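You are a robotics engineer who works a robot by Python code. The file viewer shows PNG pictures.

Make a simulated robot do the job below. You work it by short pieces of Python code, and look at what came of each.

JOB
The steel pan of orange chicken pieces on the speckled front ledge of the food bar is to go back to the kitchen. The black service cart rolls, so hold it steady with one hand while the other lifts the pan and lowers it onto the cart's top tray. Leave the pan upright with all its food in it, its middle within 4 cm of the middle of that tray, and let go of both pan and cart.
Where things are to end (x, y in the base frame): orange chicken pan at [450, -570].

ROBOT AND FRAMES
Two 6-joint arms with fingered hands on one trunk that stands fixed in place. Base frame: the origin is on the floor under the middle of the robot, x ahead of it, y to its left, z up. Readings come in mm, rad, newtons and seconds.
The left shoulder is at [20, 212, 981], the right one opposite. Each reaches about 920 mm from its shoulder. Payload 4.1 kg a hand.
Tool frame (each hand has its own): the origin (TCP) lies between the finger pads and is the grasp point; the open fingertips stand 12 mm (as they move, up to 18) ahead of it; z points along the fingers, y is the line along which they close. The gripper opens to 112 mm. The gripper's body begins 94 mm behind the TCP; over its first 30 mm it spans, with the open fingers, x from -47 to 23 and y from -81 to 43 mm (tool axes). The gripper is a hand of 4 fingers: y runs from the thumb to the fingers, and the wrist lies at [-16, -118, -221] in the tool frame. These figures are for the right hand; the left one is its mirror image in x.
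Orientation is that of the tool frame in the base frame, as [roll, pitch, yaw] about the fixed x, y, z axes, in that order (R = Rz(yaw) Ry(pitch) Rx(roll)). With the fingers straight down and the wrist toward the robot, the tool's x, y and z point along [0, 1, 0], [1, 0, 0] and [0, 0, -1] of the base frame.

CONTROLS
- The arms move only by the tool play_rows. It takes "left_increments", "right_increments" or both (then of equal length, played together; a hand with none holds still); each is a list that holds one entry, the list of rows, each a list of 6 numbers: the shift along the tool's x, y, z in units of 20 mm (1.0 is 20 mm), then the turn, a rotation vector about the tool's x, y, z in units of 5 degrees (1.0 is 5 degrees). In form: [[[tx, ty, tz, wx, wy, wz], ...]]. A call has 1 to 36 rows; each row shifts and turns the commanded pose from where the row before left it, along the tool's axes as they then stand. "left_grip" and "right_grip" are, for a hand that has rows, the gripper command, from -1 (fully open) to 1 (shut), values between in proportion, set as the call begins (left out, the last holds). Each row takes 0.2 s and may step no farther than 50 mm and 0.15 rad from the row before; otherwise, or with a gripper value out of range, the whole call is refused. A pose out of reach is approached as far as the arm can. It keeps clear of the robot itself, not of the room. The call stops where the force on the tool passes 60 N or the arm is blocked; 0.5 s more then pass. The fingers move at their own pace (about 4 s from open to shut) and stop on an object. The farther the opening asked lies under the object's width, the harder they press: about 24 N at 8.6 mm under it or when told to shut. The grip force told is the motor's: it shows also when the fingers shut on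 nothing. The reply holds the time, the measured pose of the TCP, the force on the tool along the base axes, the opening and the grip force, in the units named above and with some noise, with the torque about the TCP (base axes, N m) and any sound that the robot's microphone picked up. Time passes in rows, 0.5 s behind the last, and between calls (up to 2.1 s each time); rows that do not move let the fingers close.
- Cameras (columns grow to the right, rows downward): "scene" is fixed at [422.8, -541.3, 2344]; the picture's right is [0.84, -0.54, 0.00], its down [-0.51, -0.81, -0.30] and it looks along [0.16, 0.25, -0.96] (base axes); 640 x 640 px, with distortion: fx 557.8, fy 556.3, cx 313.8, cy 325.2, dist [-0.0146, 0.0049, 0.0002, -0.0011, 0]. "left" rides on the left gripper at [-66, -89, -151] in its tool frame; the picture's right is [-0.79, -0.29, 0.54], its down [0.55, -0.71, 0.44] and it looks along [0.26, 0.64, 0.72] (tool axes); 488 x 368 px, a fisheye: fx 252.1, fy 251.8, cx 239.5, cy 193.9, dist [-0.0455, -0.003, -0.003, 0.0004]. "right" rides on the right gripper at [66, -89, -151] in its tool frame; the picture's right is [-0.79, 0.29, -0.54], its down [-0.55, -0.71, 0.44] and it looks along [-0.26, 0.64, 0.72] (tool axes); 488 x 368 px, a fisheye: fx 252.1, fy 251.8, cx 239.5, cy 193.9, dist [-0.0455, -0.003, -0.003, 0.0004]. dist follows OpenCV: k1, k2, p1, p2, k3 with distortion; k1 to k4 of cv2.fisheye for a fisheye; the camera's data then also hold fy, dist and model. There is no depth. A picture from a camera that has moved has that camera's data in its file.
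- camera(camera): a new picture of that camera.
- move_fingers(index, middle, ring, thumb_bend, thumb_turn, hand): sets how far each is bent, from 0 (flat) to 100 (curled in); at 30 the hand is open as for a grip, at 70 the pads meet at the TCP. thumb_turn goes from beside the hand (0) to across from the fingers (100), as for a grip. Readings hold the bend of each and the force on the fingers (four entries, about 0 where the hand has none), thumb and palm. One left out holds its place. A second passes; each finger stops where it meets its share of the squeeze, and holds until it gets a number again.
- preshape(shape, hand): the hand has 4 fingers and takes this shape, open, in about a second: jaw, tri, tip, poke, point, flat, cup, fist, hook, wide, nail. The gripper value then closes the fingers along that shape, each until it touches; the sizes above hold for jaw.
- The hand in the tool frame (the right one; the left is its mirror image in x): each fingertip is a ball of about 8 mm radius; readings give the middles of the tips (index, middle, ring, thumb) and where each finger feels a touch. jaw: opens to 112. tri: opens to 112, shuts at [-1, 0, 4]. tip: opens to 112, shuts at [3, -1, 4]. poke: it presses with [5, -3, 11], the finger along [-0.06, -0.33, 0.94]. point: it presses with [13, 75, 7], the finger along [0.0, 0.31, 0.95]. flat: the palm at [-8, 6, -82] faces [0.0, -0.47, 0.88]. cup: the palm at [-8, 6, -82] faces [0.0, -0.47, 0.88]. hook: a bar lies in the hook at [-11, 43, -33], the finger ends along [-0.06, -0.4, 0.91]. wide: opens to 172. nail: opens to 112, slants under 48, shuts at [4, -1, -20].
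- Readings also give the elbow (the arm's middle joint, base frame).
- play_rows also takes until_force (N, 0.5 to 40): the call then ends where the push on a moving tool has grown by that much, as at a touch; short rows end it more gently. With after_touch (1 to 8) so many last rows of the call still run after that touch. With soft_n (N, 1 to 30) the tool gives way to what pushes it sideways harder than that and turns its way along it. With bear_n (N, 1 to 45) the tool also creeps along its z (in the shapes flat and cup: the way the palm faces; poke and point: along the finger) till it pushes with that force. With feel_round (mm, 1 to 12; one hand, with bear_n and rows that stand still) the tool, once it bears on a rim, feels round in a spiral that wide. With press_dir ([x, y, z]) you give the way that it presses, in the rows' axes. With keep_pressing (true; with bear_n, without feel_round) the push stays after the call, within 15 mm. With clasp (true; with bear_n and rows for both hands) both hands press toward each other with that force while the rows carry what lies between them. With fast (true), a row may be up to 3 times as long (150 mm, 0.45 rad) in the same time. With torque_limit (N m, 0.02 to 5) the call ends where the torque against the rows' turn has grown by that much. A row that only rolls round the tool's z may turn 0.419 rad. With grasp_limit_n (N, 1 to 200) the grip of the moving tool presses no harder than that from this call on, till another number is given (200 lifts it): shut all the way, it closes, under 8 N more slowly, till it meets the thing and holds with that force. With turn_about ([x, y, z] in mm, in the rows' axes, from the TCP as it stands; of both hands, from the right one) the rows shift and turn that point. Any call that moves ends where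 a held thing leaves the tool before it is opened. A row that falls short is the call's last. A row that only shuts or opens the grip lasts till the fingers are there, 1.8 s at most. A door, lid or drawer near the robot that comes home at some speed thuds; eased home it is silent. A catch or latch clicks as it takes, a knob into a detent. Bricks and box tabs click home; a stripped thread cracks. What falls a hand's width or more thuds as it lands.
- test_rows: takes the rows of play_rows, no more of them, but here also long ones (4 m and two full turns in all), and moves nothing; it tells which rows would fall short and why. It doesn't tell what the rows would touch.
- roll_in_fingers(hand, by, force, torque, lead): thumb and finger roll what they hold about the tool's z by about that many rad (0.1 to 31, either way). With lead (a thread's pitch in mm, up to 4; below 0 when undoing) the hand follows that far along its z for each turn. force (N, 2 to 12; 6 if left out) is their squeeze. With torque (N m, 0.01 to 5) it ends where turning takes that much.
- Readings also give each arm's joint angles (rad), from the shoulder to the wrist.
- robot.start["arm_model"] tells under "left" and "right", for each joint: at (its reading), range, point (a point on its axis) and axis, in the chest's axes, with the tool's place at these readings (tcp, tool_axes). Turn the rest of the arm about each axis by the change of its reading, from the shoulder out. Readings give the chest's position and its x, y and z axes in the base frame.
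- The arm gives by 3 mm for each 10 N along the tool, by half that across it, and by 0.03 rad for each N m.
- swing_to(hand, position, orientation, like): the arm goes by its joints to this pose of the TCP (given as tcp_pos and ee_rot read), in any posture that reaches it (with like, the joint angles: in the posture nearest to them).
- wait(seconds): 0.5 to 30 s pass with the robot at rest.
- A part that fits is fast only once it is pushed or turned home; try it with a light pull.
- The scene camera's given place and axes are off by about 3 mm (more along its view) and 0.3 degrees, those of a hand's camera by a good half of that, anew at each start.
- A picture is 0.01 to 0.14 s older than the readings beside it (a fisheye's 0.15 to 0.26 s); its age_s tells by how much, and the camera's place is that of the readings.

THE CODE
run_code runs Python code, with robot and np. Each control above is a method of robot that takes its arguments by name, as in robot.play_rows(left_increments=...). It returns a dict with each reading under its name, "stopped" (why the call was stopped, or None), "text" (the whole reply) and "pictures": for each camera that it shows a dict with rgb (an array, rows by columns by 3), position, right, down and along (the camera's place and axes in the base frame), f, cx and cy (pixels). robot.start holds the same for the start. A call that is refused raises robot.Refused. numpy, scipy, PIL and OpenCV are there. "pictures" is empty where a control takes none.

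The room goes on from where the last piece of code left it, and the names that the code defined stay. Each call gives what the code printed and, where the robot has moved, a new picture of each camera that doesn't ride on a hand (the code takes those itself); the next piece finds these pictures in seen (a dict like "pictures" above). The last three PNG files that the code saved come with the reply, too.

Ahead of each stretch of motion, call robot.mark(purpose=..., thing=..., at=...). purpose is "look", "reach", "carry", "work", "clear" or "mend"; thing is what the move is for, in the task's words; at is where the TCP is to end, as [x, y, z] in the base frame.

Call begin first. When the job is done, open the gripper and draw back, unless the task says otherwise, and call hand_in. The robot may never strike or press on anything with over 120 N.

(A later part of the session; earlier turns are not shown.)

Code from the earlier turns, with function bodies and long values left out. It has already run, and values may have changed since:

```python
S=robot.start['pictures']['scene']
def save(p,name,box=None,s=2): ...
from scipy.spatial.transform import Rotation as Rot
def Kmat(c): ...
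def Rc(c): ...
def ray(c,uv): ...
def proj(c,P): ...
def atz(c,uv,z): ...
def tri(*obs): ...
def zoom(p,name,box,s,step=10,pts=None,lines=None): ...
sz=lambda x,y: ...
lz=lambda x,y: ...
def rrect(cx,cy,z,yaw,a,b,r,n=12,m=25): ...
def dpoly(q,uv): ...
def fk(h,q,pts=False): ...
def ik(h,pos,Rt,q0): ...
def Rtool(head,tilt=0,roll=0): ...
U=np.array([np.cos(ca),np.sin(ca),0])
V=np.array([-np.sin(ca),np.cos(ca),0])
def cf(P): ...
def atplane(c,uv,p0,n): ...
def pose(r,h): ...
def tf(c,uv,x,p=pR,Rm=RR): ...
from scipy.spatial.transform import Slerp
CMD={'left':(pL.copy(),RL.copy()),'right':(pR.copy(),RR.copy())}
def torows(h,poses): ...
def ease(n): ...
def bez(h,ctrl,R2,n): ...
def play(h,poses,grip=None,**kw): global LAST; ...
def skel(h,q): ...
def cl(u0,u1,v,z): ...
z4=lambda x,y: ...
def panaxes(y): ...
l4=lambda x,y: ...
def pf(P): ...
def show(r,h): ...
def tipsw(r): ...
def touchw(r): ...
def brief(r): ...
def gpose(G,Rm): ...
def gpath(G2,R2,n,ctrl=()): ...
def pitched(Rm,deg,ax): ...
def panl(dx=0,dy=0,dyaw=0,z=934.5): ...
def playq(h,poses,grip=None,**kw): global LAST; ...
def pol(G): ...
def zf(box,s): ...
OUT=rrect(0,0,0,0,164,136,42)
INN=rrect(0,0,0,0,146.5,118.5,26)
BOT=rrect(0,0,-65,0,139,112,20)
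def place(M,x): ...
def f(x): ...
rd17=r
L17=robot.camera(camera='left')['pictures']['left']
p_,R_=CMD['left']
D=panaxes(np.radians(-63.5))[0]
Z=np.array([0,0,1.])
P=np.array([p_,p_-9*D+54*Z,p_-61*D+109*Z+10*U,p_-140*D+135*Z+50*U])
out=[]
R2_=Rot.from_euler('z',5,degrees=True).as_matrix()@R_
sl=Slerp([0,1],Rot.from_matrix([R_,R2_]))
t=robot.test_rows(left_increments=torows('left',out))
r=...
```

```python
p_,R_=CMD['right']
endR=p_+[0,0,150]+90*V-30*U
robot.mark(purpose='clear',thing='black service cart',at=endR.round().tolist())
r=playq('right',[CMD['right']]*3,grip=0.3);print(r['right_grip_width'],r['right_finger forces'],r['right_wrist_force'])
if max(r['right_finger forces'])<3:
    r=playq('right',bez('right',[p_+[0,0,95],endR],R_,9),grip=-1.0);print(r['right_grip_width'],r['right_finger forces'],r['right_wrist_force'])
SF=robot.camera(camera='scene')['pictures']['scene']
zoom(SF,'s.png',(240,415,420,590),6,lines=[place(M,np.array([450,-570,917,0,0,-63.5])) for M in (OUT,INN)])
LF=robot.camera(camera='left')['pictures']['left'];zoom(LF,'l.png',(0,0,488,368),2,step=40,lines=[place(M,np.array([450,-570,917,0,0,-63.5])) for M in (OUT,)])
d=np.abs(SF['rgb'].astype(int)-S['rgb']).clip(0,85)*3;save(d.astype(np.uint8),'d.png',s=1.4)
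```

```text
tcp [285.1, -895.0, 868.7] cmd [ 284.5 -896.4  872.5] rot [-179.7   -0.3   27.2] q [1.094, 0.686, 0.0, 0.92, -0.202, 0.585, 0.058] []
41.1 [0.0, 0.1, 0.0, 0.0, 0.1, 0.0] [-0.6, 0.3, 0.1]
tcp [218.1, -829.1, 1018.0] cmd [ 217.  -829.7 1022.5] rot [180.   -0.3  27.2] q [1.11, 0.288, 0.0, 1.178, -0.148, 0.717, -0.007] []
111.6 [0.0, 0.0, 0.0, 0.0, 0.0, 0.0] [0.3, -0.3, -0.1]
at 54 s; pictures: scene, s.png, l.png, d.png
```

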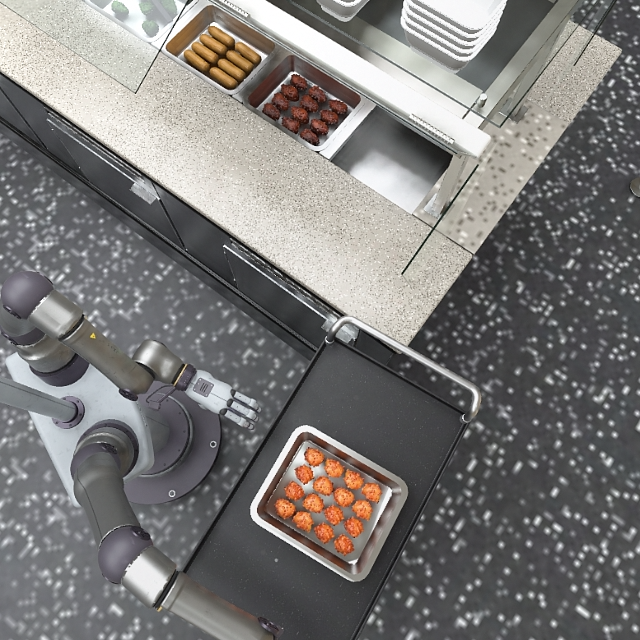

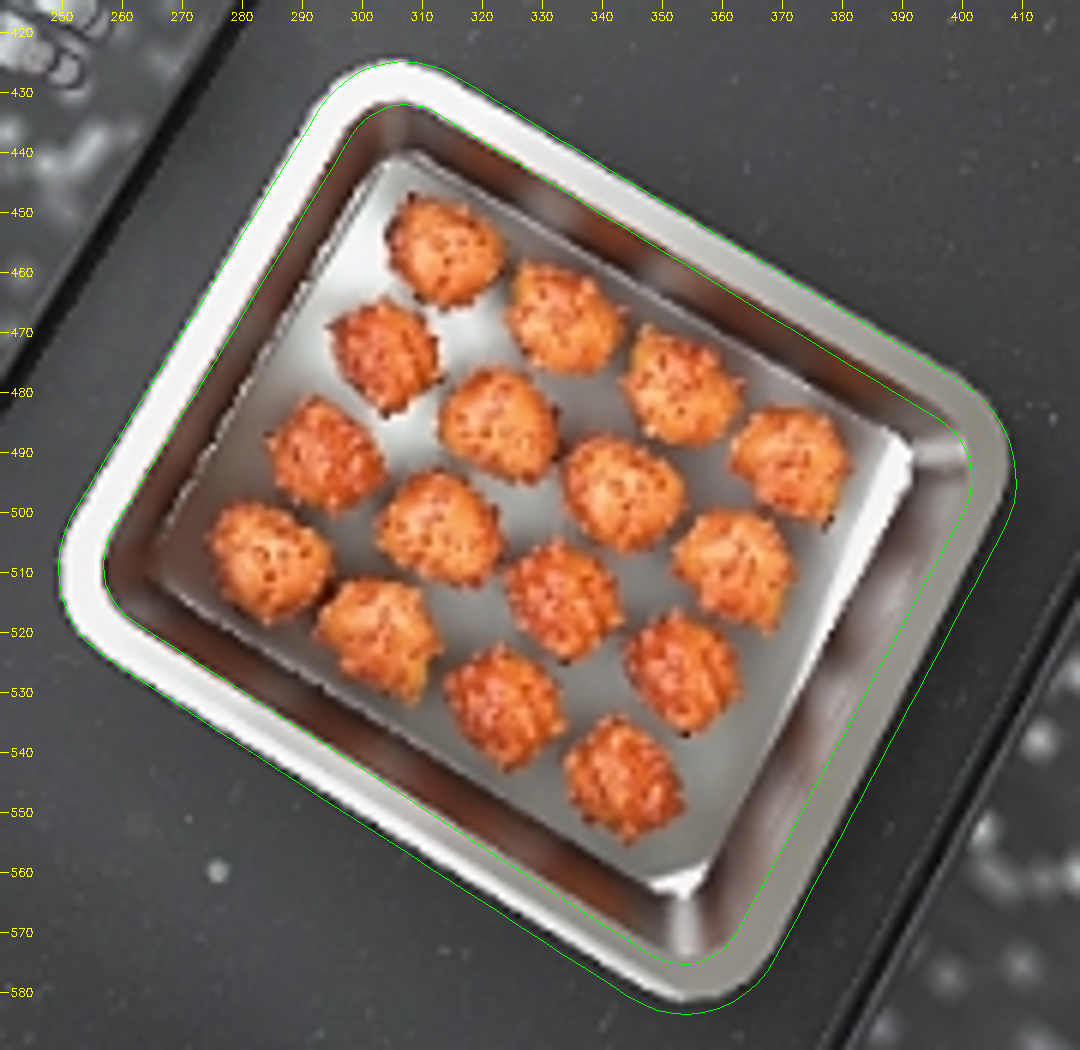

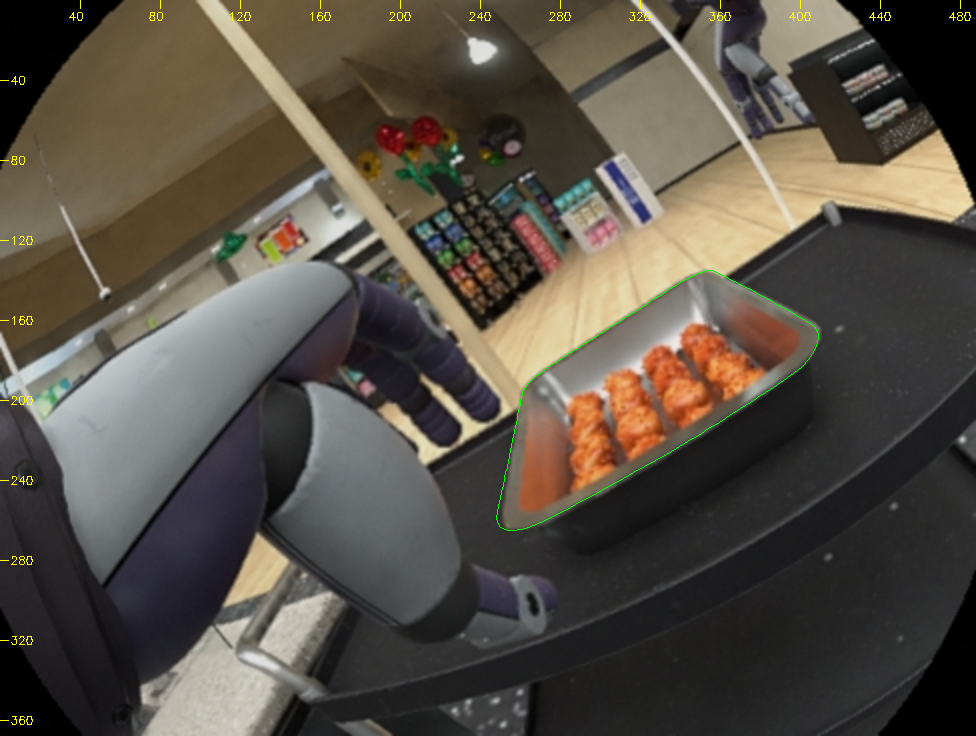

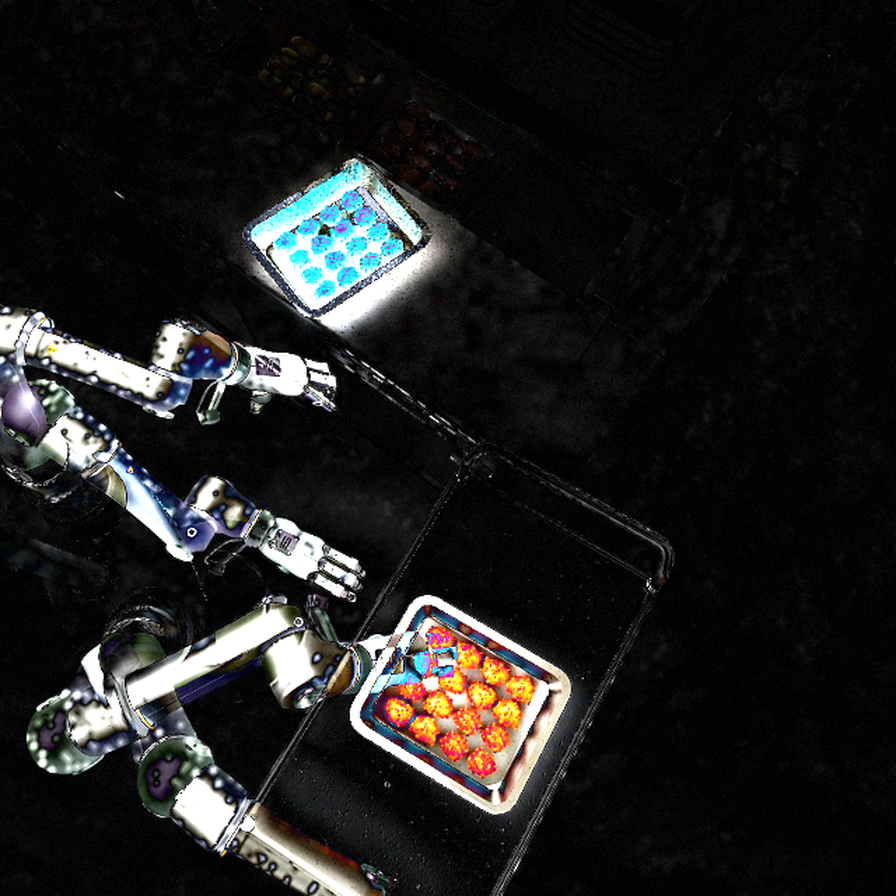

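Request:
hand_in()

```text
Handed in.
```

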